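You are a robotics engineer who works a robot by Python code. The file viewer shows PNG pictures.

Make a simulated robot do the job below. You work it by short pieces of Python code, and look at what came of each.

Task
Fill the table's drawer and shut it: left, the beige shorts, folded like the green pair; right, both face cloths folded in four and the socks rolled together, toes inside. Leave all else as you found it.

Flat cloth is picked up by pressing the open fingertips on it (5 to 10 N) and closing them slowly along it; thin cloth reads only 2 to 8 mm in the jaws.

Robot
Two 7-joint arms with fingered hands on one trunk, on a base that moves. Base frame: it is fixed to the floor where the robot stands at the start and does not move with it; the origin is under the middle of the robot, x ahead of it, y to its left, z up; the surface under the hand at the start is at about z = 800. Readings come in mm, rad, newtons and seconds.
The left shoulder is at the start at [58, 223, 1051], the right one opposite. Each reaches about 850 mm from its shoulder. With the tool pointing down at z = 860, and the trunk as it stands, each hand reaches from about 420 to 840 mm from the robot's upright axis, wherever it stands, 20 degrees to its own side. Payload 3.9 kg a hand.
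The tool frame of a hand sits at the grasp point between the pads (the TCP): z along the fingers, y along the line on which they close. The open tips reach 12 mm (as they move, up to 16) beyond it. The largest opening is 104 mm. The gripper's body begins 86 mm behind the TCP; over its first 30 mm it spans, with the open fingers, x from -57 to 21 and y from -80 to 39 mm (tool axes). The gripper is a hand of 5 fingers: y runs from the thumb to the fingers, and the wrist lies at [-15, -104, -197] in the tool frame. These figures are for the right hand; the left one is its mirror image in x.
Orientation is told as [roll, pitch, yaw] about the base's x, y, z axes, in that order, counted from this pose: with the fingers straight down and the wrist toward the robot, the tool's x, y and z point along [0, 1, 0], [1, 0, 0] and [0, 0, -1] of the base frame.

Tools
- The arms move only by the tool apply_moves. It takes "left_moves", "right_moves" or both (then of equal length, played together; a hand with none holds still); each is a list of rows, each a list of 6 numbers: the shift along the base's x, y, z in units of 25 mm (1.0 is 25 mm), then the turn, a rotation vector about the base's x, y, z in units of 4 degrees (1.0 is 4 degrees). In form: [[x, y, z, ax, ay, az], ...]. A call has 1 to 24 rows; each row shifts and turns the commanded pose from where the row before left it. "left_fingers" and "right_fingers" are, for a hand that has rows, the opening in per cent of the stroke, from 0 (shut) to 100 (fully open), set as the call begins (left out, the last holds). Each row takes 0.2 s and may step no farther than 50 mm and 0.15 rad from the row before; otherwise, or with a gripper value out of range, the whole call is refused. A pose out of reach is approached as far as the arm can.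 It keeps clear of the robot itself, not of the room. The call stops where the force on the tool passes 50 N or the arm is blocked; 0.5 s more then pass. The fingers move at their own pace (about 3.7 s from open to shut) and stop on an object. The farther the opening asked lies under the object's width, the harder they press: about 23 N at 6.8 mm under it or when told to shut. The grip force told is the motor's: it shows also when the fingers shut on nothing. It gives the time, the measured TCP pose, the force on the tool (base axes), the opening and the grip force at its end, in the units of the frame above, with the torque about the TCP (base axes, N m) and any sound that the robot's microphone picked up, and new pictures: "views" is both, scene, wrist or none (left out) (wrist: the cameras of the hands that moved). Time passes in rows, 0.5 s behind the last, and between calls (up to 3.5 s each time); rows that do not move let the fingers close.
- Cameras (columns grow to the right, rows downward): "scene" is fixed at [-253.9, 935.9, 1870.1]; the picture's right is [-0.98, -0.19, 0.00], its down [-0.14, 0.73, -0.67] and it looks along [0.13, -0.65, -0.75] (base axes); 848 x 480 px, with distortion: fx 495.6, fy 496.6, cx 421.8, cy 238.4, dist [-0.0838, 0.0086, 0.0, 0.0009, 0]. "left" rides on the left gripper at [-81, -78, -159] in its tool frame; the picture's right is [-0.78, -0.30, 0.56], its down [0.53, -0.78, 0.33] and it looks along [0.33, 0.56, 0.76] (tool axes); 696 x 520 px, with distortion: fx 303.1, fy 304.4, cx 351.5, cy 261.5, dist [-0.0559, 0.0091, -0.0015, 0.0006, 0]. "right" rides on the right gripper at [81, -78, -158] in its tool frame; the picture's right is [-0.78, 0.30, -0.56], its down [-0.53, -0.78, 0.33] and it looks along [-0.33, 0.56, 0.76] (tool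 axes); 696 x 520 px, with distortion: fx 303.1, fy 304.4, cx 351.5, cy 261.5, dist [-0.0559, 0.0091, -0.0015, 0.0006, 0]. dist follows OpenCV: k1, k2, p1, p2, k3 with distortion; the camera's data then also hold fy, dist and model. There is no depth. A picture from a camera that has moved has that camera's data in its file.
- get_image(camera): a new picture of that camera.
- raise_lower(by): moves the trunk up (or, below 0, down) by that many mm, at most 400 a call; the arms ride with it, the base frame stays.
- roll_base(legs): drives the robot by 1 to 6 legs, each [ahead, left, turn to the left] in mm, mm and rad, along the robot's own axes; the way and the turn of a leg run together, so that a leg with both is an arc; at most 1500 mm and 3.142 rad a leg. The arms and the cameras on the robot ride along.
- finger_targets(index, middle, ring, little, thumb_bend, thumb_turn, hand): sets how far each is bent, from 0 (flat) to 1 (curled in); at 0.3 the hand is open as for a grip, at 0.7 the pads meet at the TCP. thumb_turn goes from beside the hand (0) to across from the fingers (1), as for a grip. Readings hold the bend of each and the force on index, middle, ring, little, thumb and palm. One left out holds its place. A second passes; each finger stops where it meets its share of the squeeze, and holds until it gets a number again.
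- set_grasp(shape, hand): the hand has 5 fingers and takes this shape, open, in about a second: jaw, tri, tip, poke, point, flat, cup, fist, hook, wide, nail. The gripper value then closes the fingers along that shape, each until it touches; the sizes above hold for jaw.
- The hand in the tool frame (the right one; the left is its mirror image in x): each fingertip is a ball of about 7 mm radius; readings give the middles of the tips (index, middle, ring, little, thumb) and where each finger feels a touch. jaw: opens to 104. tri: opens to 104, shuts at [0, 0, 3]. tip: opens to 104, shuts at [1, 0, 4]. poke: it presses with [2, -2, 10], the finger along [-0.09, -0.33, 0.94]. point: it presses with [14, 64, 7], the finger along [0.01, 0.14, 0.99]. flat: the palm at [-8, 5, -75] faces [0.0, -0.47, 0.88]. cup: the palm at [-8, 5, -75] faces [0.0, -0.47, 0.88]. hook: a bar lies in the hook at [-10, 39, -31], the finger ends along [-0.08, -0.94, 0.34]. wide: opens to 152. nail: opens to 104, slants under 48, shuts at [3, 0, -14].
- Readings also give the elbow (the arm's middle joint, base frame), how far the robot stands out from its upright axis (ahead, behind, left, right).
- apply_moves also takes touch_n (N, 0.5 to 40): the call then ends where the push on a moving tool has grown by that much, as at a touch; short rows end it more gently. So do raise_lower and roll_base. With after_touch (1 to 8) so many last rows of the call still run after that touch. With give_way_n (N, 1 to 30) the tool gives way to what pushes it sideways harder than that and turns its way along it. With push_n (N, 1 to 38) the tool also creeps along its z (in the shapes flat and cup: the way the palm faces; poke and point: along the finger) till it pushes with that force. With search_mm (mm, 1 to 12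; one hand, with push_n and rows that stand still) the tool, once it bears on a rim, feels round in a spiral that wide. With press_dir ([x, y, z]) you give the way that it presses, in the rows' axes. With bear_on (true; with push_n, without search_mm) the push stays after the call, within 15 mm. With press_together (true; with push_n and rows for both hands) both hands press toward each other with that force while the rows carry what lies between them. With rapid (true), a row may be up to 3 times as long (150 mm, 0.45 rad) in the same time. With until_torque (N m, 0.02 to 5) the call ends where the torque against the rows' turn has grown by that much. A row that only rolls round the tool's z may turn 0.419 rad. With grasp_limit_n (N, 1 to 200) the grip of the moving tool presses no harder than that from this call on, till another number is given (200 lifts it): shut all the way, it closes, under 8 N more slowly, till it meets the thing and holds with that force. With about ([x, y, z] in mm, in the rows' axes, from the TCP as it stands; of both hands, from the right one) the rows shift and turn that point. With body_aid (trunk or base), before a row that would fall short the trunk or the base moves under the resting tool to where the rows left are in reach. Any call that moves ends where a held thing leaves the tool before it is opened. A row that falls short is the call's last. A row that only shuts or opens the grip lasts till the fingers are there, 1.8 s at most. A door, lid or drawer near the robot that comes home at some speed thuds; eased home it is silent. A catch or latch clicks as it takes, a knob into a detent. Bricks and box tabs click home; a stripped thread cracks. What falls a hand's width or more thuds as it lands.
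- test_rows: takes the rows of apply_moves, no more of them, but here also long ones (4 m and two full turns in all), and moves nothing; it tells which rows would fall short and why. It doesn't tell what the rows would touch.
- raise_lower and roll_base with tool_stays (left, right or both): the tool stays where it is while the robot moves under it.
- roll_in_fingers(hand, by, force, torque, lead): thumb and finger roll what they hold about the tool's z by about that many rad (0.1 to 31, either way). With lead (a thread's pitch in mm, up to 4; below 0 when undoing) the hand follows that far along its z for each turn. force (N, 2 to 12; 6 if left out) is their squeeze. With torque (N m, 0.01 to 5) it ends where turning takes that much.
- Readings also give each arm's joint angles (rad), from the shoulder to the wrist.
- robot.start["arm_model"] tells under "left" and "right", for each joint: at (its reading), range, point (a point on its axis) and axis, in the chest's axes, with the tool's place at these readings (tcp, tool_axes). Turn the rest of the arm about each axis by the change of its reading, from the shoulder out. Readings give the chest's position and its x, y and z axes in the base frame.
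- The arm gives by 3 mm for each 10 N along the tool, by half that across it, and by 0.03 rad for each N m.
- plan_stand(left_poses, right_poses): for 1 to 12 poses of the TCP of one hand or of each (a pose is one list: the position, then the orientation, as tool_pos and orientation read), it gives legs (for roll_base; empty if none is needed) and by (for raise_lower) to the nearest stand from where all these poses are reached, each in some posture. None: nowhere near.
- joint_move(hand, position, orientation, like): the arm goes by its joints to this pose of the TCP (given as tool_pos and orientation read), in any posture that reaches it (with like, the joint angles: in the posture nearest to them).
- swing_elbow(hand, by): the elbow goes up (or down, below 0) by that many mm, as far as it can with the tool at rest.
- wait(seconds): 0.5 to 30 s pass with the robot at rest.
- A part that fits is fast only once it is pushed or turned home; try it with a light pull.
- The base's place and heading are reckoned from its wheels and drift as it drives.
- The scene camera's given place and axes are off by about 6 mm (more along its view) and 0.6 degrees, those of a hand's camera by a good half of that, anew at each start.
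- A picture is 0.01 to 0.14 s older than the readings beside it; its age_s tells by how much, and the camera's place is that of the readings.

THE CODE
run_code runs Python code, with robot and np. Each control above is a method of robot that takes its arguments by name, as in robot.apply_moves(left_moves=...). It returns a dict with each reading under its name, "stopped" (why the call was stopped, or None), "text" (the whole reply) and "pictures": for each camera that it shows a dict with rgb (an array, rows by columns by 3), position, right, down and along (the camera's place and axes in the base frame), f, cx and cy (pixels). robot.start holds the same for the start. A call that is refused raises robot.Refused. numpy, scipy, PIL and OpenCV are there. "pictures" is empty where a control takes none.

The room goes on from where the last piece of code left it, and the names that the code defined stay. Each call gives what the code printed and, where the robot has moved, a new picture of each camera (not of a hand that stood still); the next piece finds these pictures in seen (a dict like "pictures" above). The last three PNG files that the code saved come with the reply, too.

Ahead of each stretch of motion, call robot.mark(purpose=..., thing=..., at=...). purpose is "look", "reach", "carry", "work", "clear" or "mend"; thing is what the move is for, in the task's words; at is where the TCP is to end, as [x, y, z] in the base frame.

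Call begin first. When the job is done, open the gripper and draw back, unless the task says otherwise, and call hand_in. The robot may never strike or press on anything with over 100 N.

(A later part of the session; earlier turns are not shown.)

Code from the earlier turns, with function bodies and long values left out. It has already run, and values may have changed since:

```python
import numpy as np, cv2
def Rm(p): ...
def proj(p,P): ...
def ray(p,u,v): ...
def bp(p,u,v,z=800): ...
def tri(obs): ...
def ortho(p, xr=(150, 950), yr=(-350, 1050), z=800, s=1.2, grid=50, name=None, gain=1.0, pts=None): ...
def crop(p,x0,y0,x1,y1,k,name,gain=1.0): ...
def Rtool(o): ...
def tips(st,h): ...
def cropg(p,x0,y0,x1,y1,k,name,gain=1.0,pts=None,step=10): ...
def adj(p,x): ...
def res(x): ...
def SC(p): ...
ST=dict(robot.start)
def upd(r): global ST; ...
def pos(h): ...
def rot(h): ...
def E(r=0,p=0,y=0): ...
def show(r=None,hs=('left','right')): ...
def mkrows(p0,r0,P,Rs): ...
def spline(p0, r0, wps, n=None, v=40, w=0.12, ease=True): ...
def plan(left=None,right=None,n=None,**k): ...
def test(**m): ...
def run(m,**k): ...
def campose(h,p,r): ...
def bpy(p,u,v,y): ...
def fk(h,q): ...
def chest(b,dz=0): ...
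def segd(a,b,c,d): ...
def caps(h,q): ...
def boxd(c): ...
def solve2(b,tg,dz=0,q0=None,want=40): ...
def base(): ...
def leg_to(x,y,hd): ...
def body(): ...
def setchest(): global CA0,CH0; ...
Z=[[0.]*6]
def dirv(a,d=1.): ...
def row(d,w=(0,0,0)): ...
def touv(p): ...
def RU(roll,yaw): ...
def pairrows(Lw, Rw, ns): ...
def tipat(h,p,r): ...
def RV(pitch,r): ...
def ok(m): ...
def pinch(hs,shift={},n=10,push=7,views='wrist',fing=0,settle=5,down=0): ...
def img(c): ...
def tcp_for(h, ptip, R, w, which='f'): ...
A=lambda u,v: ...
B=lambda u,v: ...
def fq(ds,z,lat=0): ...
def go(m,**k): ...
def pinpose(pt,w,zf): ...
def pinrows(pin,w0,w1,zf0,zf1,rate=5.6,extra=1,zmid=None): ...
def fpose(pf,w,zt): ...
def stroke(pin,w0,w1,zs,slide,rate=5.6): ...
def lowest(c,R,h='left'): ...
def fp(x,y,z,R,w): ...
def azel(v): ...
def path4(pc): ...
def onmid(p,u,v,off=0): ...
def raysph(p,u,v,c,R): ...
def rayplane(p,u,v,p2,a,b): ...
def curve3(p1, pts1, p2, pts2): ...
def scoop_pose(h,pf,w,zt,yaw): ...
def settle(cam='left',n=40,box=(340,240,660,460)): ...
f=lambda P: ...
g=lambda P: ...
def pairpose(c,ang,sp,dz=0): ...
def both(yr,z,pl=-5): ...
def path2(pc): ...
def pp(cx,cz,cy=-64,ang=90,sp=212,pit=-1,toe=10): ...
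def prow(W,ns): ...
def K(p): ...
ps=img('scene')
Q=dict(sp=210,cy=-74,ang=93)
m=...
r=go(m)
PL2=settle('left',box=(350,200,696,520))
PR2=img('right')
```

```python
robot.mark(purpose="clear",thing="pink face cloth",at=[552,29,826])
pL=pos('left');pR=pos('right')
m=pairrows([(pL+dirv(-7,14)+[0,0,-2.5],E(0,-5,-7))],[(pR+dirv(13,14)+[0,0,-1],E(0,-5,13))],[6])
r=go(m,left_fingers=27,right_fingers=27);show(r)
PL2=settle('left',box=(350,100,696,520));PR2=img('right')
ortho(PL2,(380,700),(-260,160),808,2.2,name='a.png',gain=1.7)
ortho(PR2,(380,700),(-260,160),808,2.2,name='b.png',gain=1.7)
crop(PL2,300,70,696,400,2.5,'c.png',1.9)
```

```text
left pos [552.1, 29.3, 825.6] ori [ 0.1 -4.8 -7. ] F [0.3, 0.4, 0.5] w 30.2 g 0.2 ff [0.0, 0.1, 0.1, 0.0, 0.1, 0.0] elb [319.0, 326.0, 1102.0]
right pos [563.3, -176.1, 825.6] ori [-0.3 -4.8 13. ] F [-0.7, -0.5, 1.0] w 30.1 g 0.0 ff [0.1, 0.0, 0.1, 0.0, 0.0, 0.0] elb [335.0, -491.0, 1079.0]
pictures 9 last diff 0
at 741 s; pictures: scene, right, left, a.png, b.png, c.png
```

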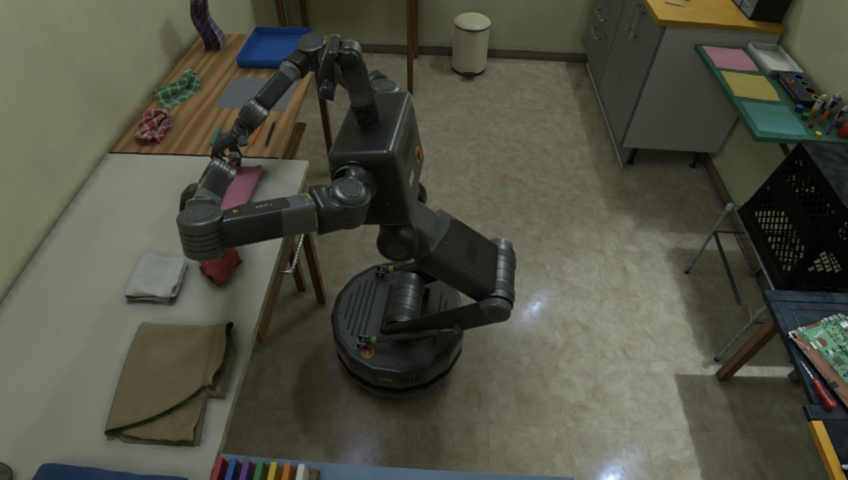

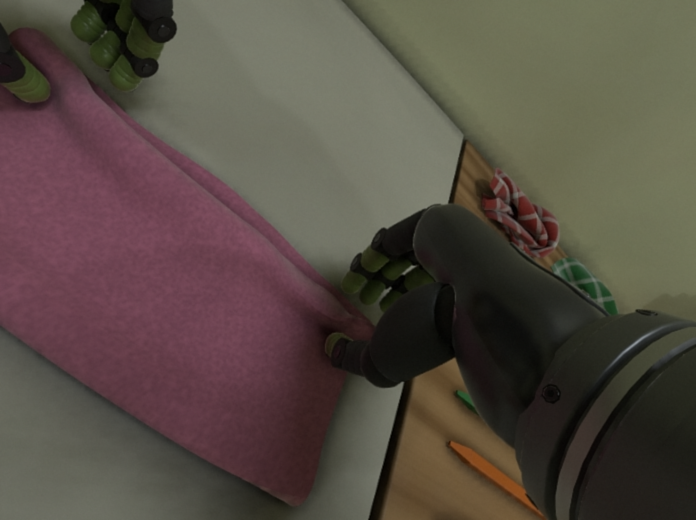

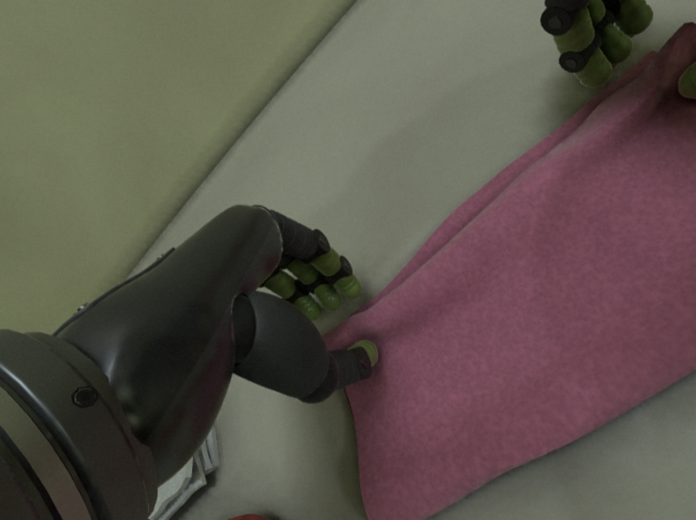

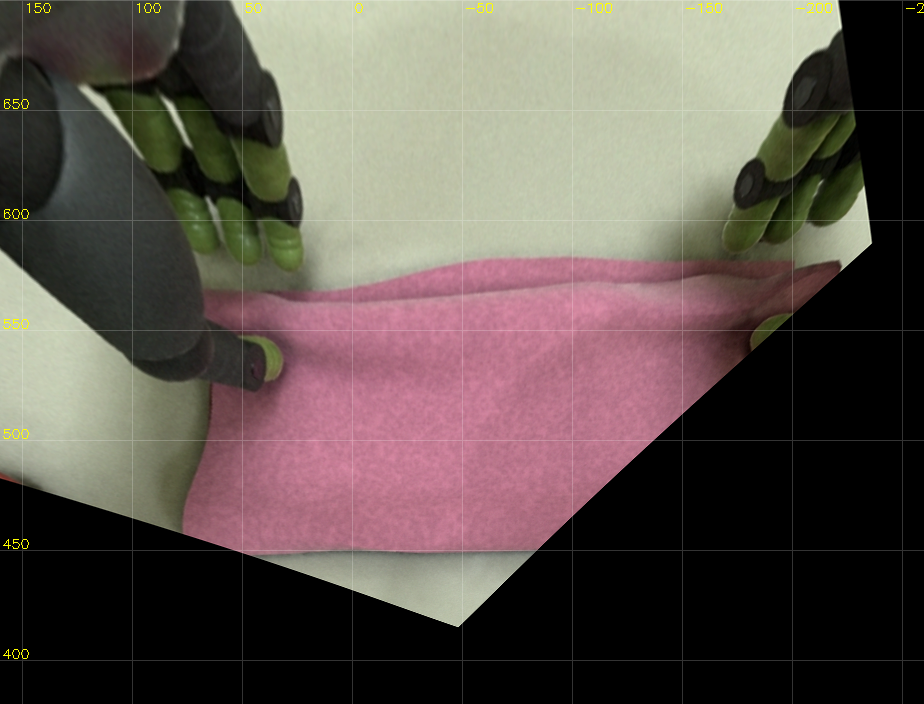

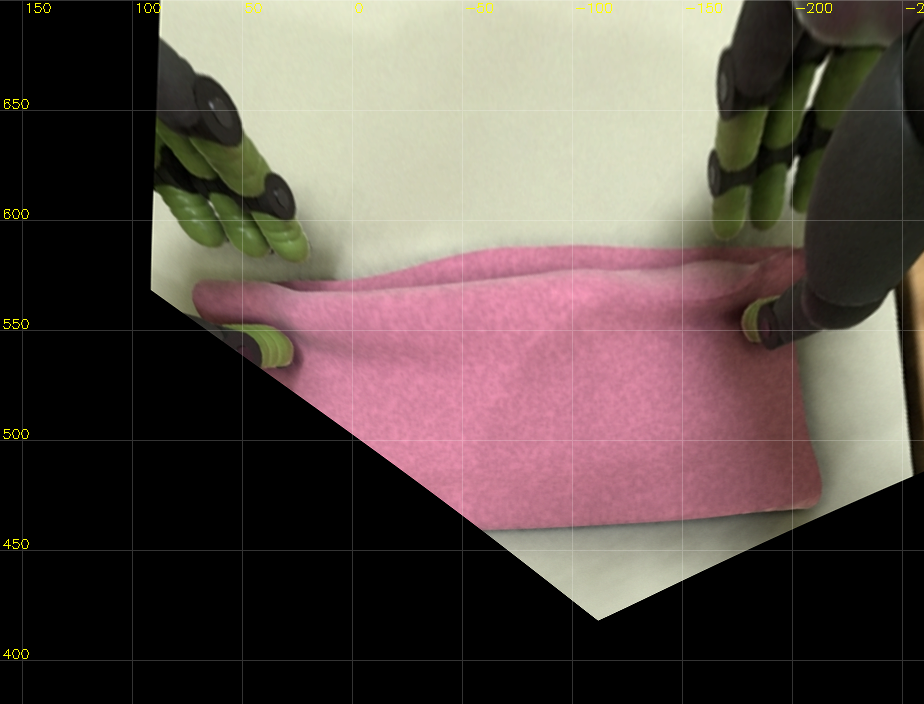

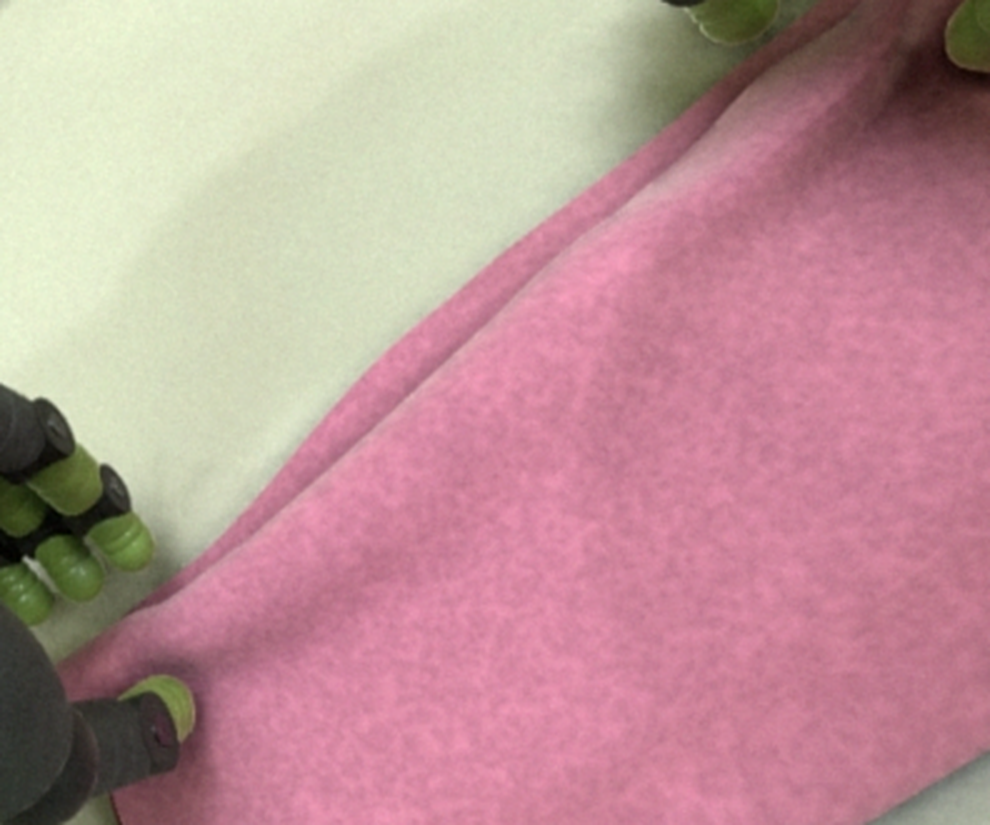

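```python
robot.mark(purpose="clear",thing="pink face cloth",at=[600,150,930])
pL=pos('left');pR=pos('right')
m=pairrows([(pL+[0,0,30],None),(np.array([585,90,900.]),E(0,-5,-25)),(np.array([600,170,925.]),E(0,-5,-50))],[(pR+[0,0,30],None),(np.array([560,-178,895.]),E(0,-4,35)),(np.array([550,-170,915.]),E(0,-2,60))],[3,4,5])
r=go(m);show(r)
PL2=settle('left',box=(350,0,696,420));PR2=img('right');ps=img('scene')
crop(ps,170,130,290,250,7,'c.png',1.7)
ortho(PL2,(380,700),(-260,160),808,2.2,name='a.png',gain=1.7)
ortho(PR2,(380,700),(-260,160),808,2.2,name='b.png',gain=1.7)
```

```text
left pos [600.1, 170.7, 924.3] ori [ -0.3  -5.2 -50. ] F [0.6, 0.4, 0.4] w 30.2 g 0.0 ff [0.0, 0.1, 0.0, 0.0, 0.1, 0.0] elb [254.0, 394.0, 1093.0]
right pos [549.6, -169.5, 915.3] ori [ 0.  -2.  59.8] F [-0.3, -0.3, 0.6] w 30.1 g 0.1 ff [0.0, 0.1, 0.0, 0.0, 0.0, 0.0] elb [317.0, -512.0, 1095.0]
pictures 4 last diff 0
at 744 s; pictures: scene, right, left, c.png, a.png, b.png
```

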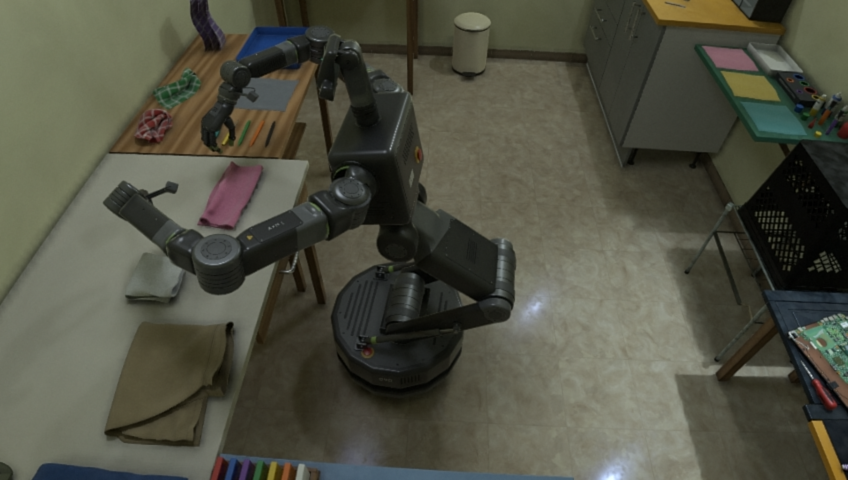

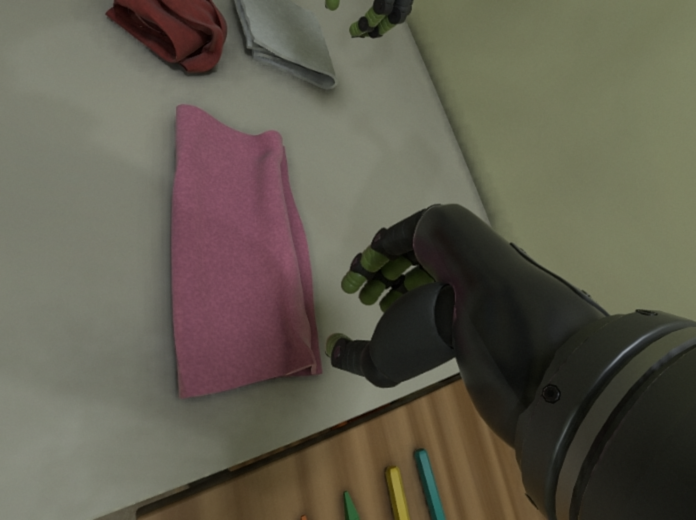

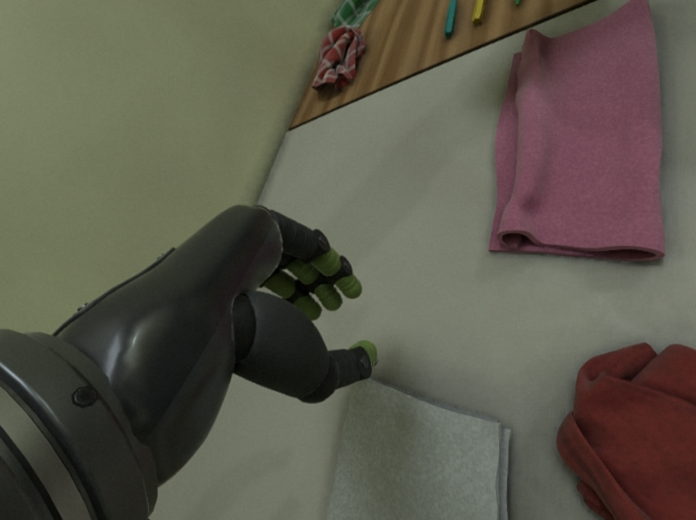

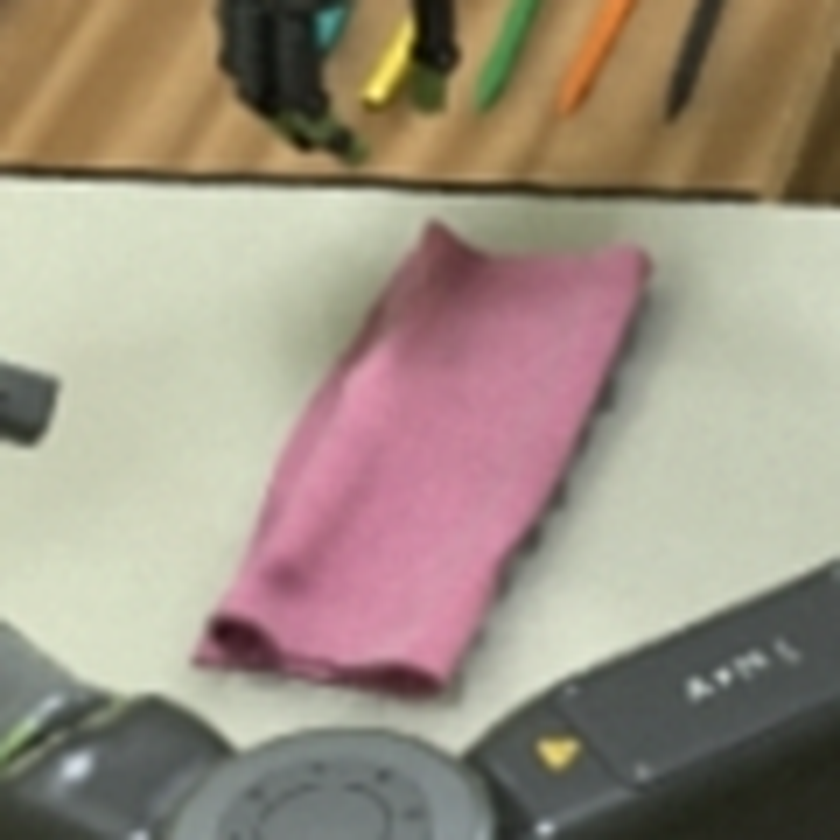

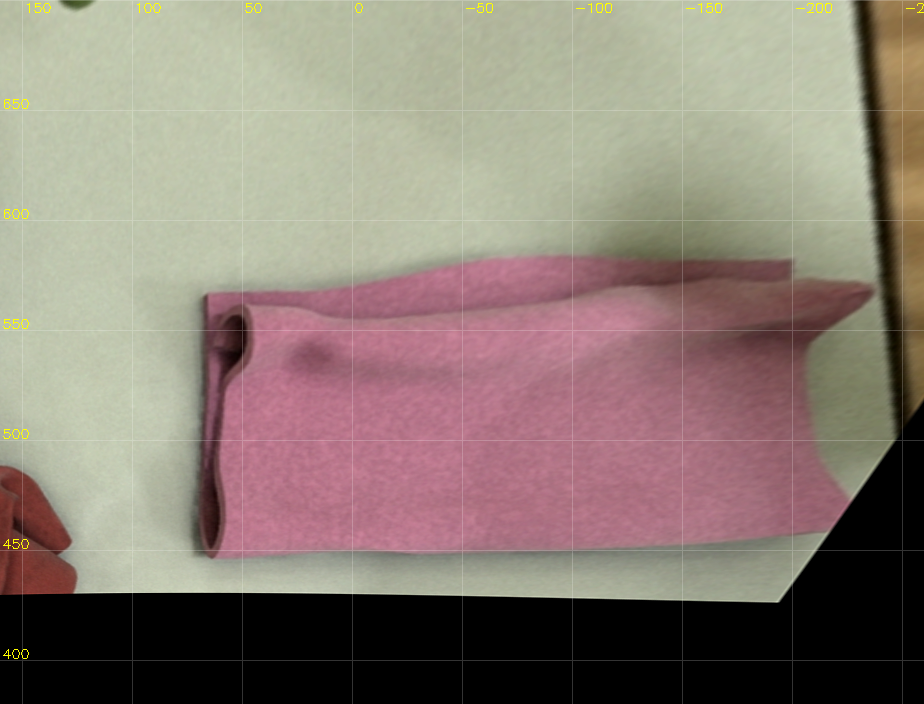

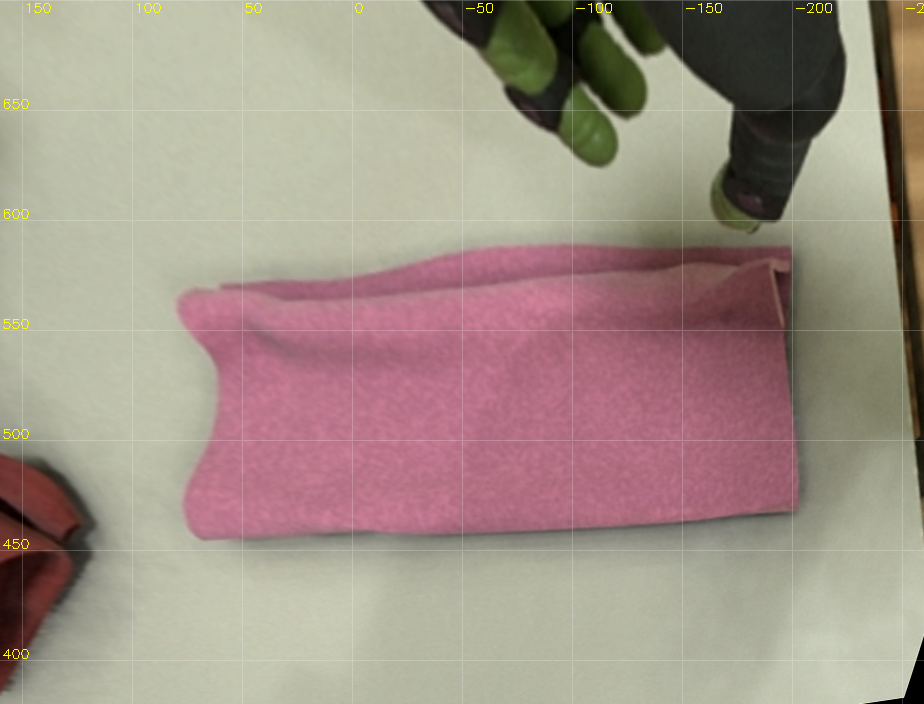

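```python
RR=E(0,7.5,91)
cR=tcp_for('right',[497,74,809.5],RR,31,'f');print(cR,lowest(cR,RR,'right'))
robot.mark(purpose="reach",thing="pink face cloth",at=[float(x) for x in cR])
m=pairrows(None,[(np.array([510,-20,890.]),E(0,4,85)),(cR+[0,-4,35],RR),(cR+[0,0,8],RR)],[6,4,3])
r=go(m,right_fingers=30);show(r,('right',));print(np.round(tips(ST,'right'),1))
PL2=img('left');PR2=img('right')
ortho(PR2,(420,600),(-40,140),803,5,grid=10,pts=tips(ST,'right'),name='a.png',gain=1.7)
crop(PL2,440,130,696,350,4,'b.png',1.8)
```

```text
[497.38134673  52.15266025 815.90689634] {'wrist': (513, -24, 976), 'j6': (519, -51, 1017), 'cam': (417, -5, 955), 'knI': (486, 101, 871), 'knL': (546, 98, 876), 'pipI': (490, 98, 835), 'pipL': (540, 93, 842), 'back': (512, 49, 909), 'thumb': (493, 11, 860)}
right pos [497.8, 51.8, 823.5] ori [ 0.2  7.8 91.1] F [-0.3, 0.9, 0.6] w 32.3 g 0.1 ff [0.0, 0.0, 0.0, 0.0, 0.0, 0.1] elb [390.0, -303.0, 1058.0]
[[491.5  73.8 816. ]
 [508.5  74.2 816.8]
 [523.5  75.  819.8]
 [539.3  79.6 831.9]
 [498.6  29.  823.7]]
at 747 s; pictures: scene, right, a.png, b.png
```

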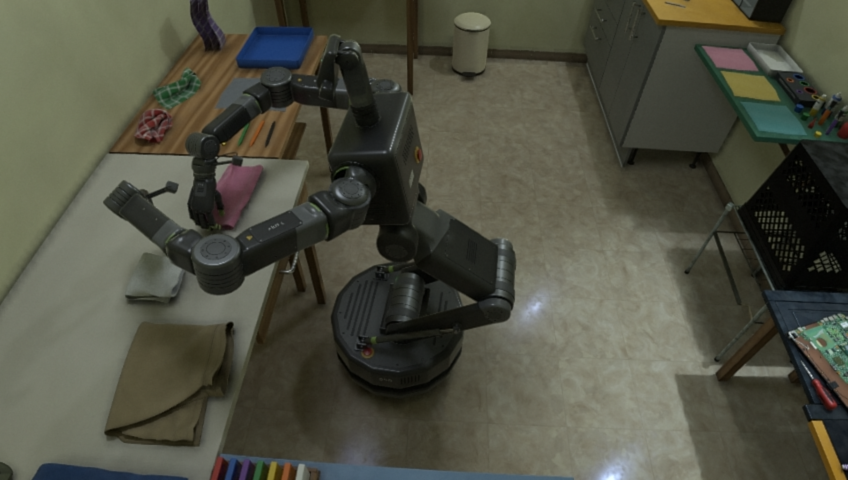

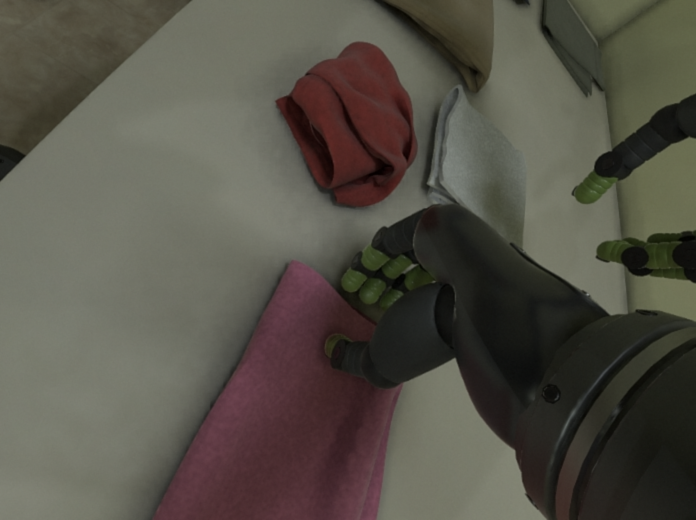

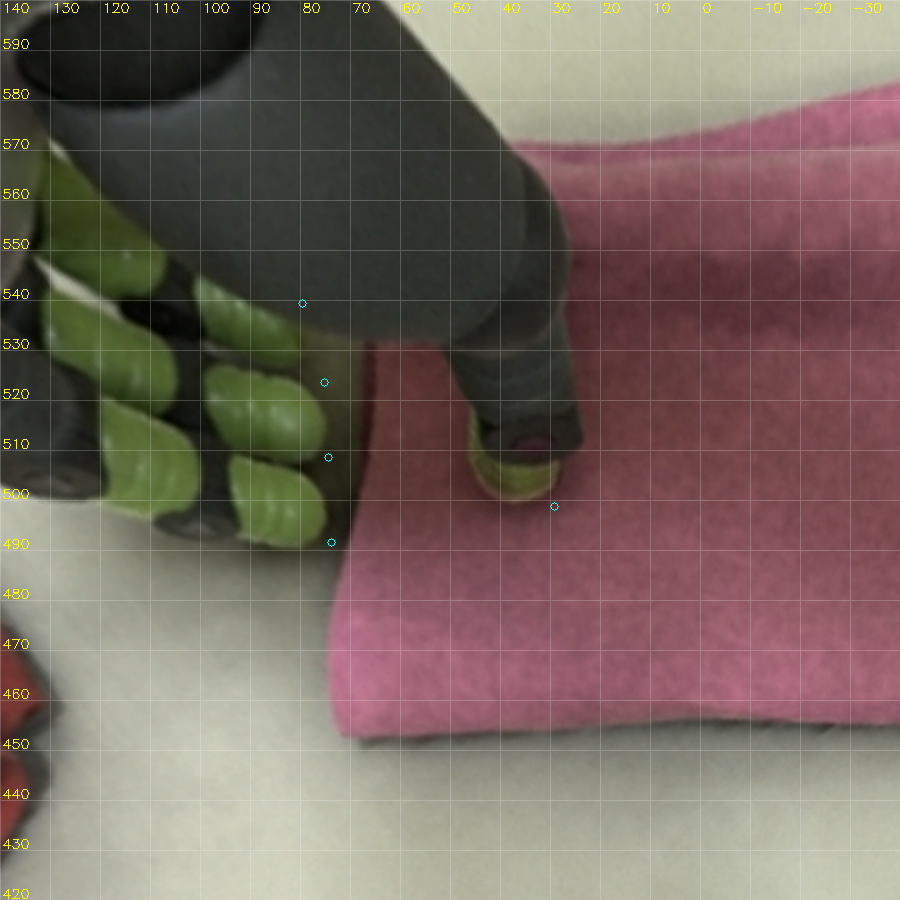

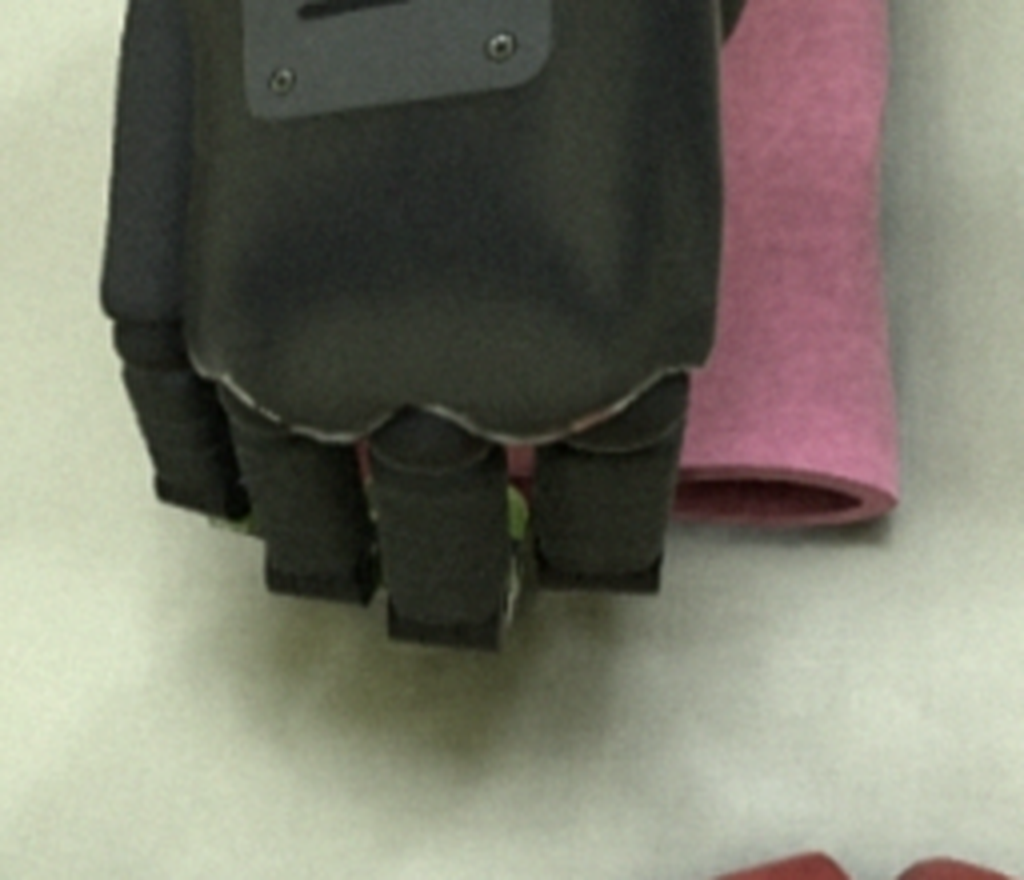

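```python
robot.mark(purpose="work",thing="pink face cloth",at=[498,40,816])
r=upd(robot.apply_moves(right_moves=[row((0,0,-2.5))]*2+Z*4,push_n=5,press_dir=[0,0,-1]));show(r,('right',));print(np.round(tips(ST,'right'),1),ST.get('right_touch'))
PR2=img('right');crop(PR2,240,200,460,420,4,'a.png',1.8)
```

```text
right pos [497.9, 52.8, 815.2] ori [ 0.2  7.5 91.1] F [-0.3, 0.7, 5.8] w 28.1 g 0.1 ff [4.3, 0.0, 0.0, 0.1, 0.1, 0.1] elb [390.0, -302.0, 1052.1]
[[491.8  74.1 808.1]
 [508.6  74.4 808.8]
 [523.6  76.  811.6]
 [539.4  80.6 823.8]
 [499.   28.9 814.4]] [[9.8, 23.7, 12.1], None, None, None, None]
at 749 s; pictures: scene, right, a.png
```

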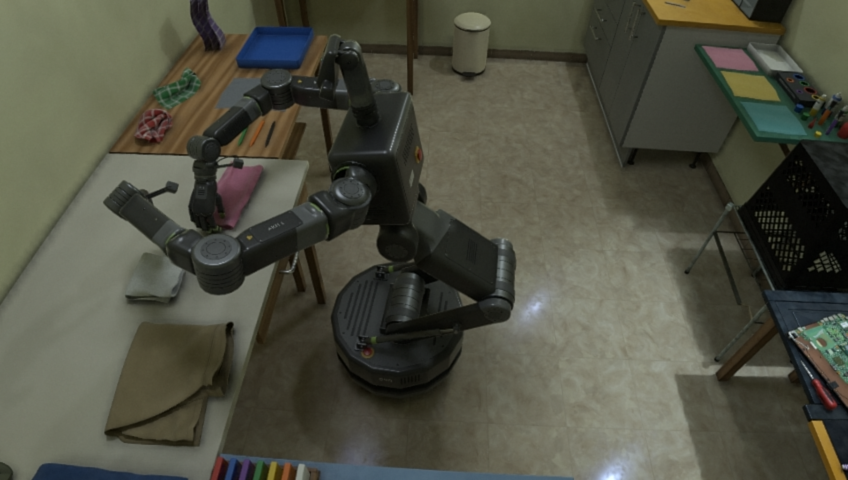

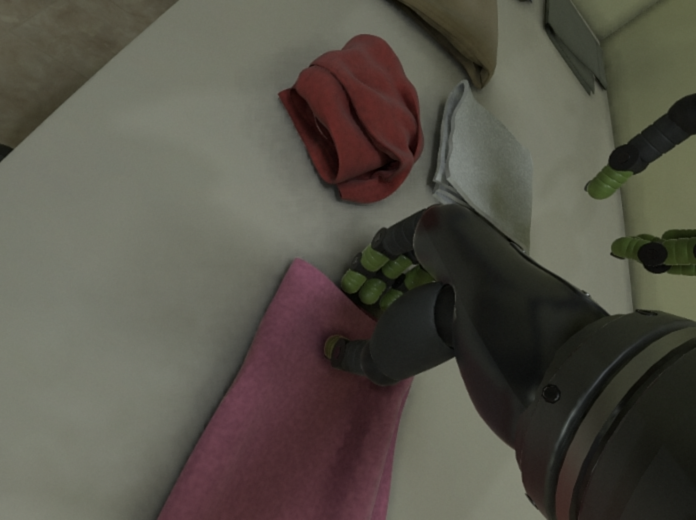

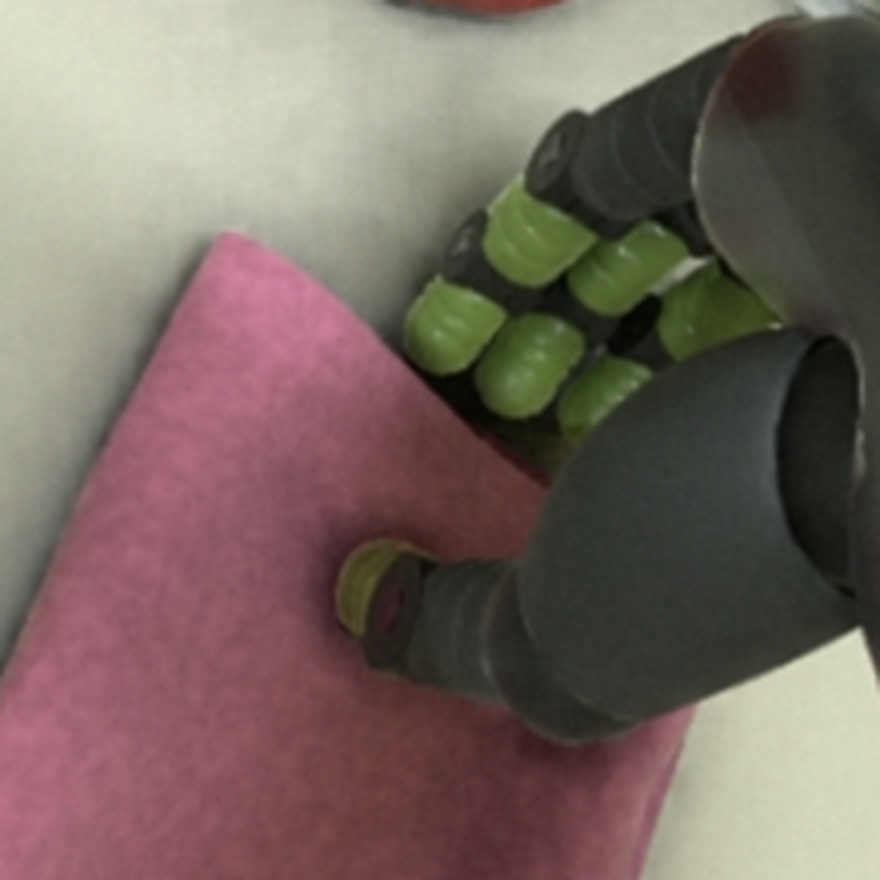

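```python
ax=E(0,0,91).apply([0,1,0])
rows=Z+[[0,-12/6/25,0]+[float(x) for x in ax*5/6/4]]*6+Z*3
r=upd(robot.apply_moves(right_moves=rows,right_fingers=0,push_n=5.5,press_dir=[0,0,-1]));show(r,('right',));print(ST['right_fingertips'],np.round(tips(ST,'right'),1))
PR2=img('right');crop(PR2,240,200,460,420,4,'a.png',1.8)
PL2=img('left');crop(PL2,440,130,696,350,4,'b.png',1.8)
```

```text
right pos [497.8, 40.8, 813.9] ori [ 0.  12.5 91.1] F [0.8, 1.1, 4.9] w 0.0 g 22.9 ff [0.1, 0.1, 0.0, 0.1, 0.0, 0.1] elb [390.0, -296.0, 1060.0]
[[5.2, 5.7, 4.8], [-9.6, 4.0, 3.7], [-27.5, 0.1, 0.1], [-42.9, 0.7, -11.2], [-2.0, -12.4, 3.3]] [[492.5  45.2 808. ]
 [507.3  44.1 809.4]
 [525.3  41.4 813.8]
 [540.6  44.7 824.7]
 [500.   28.  813.4]]
at 751 s; pictures: scene, right, a.png, b.png
```

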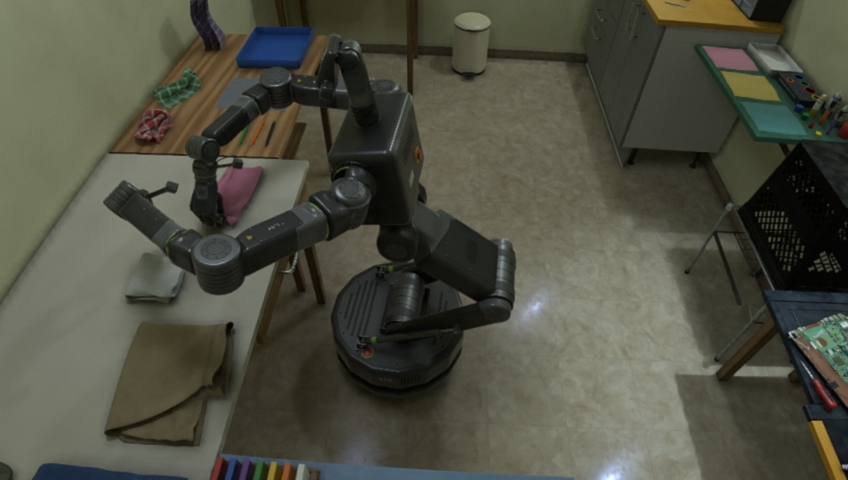

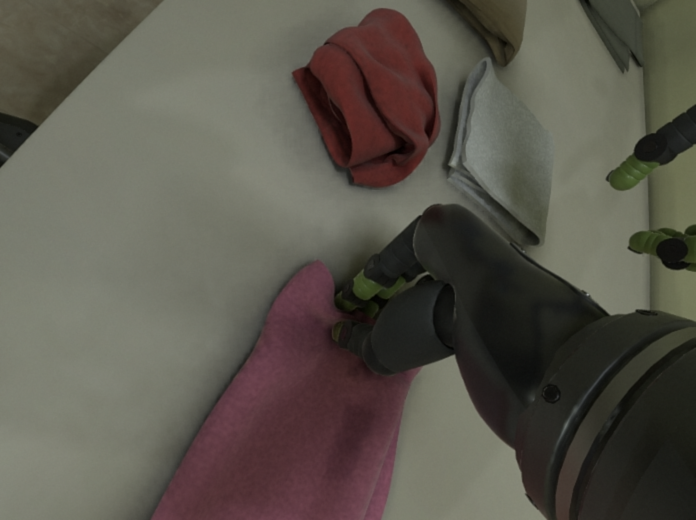

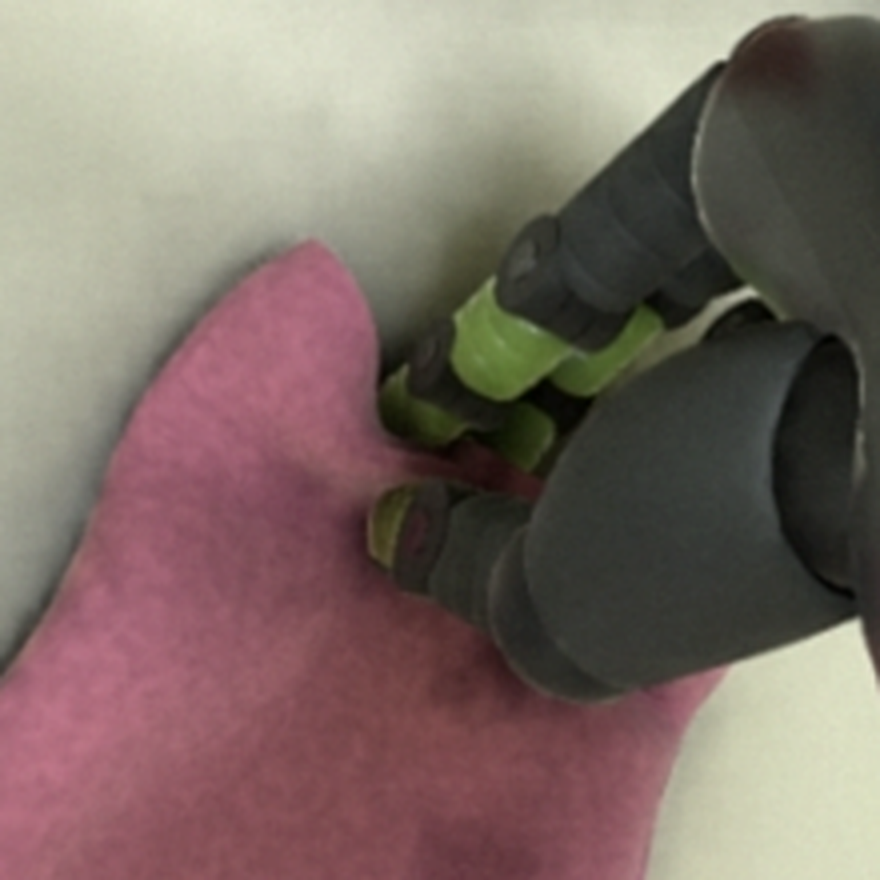

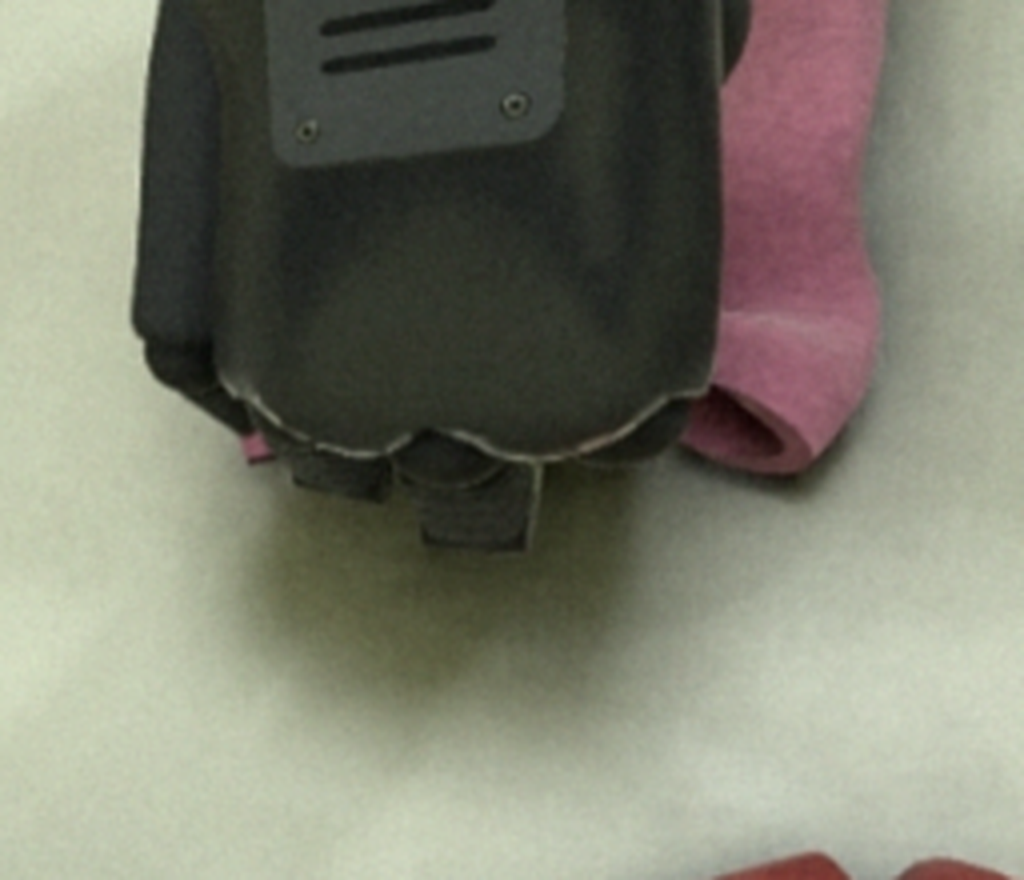

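```python
robot.mark(purpose="work",thing="pink face cloth",at=[505,-180,828])
m=pairrows(None,[(np.array([498,34,850.]),E(0,8,91)),(np.array([499,5,905.]),E(0,2,91)),(np.array([501,-45,940.]),E(0,-3,91))],[3,4,5])
r=go(m);show(r,('right',));print(ST['right_fingertips'])
PL2=settle('left',box=(450,0,696,300));PR2=img('right');ps=img('scene')
crop(PL2,440,0,696,280,3.5,'b.png',1.8);crop(ps,170,130,290,250,7,'c.png',1.7);crop(PR2,140,200,460,520,3,'a.png',1.8)
```

```text
right pos [500.9, -46.1, 938.5] ori [ 0.3 -2.6 91. ] F [-0.4, 0.3, 0.2] w 0.0 g 23.2 ff [0.0, 0.0, 0.0, 0.0, 0.1, 0.0] elb [369.0, -421.0, 1085.0]
[[5.2, 5.7, 4.8], [-10.2, 5.1, 5.0], [-27.5, 0.1, 0.1], [-42.9, 0.7, -11.2], [-0.8, -10.9, 1.6]]
pictures 8 last diff 0
at 754 s; pictures: scene, right, b.png, c.png, a.png
```

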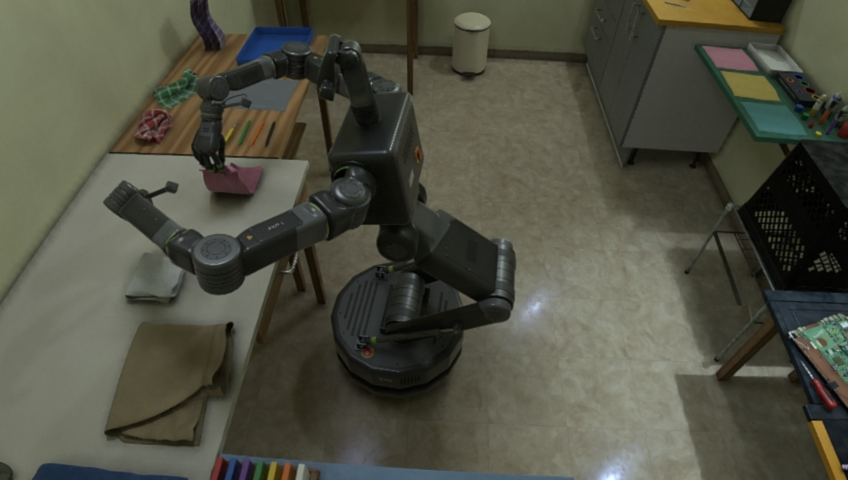

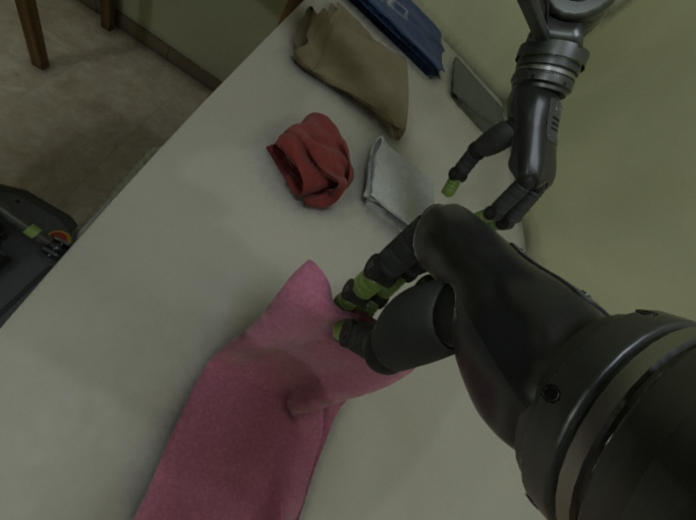

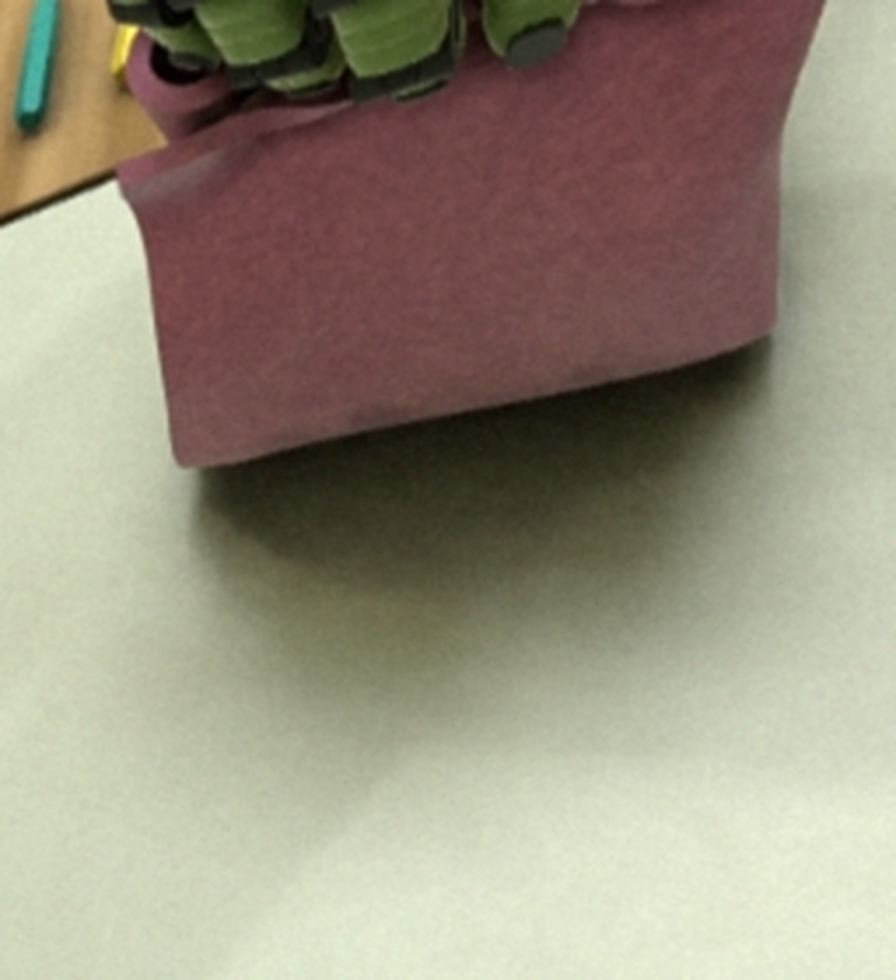

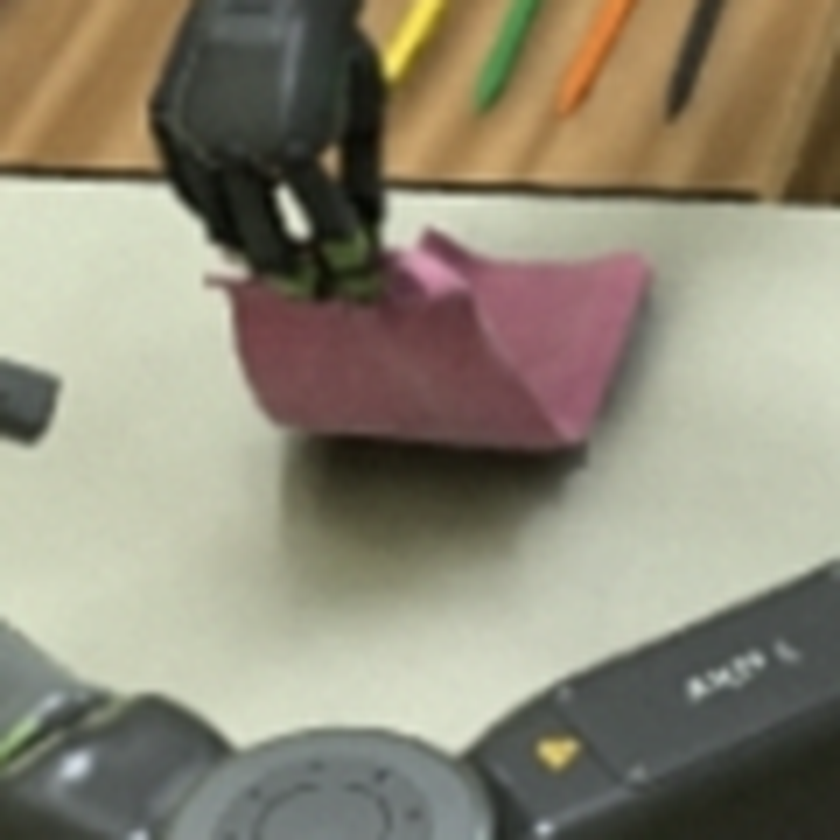

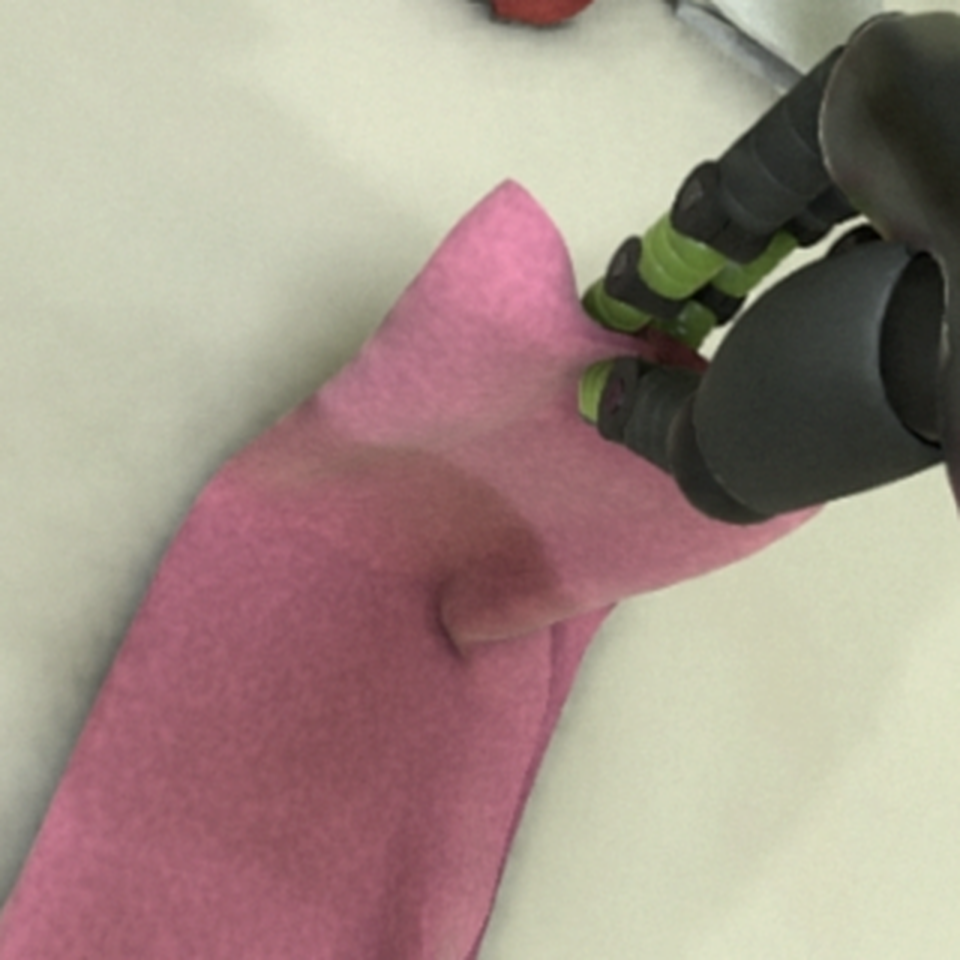

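```python
robot.mark(purpose="mend",thing="pink face cloth",at=[503,-180,1090])
m=pairrows(None,[(np.array([502,-110,1000.]),E(0,-3,91)),(np.array([503,-165,1060.]),E(0,-3,91)),(np.array([503,-178,1092.]),E(0,-3,91))],[5,5,4])
r=go(m);show(r,('right',));print(ST['right_fingertips'])
PR2=settle('right',box=(140,200,460,520));PL2=img('left');ps=img('scene')
crop(PL2,440,0,696,280,3.5,'b.png',1.8);crop(ps,160,70,290,200,7,'c.png',1.7);crop(PR2,140,200,460,520,3,'a.png',1.8)
```

```text
right pos [503.4, -178.3, 1091.5] ori [ 0.  -3.1 91. ] F [-0.2, 0.3, -0.2] w 0.0 g 23.3 ff [0.1, 0.1, 0.1, 0.0, 0.0, 0.0] elb [326.0, -481.0, 1142.0]
[[5.2, 5.7, 4.8], [-10.2, 5.1, 5.0], [-27.5, 0.1, 0.1], [-42.9, 0.7, -11.2], [-0.8, -10.9, 1.6]]
pictures 25 last diff 0
at 759 s; pictures: scene, right, b.png, c.png, a.png
```

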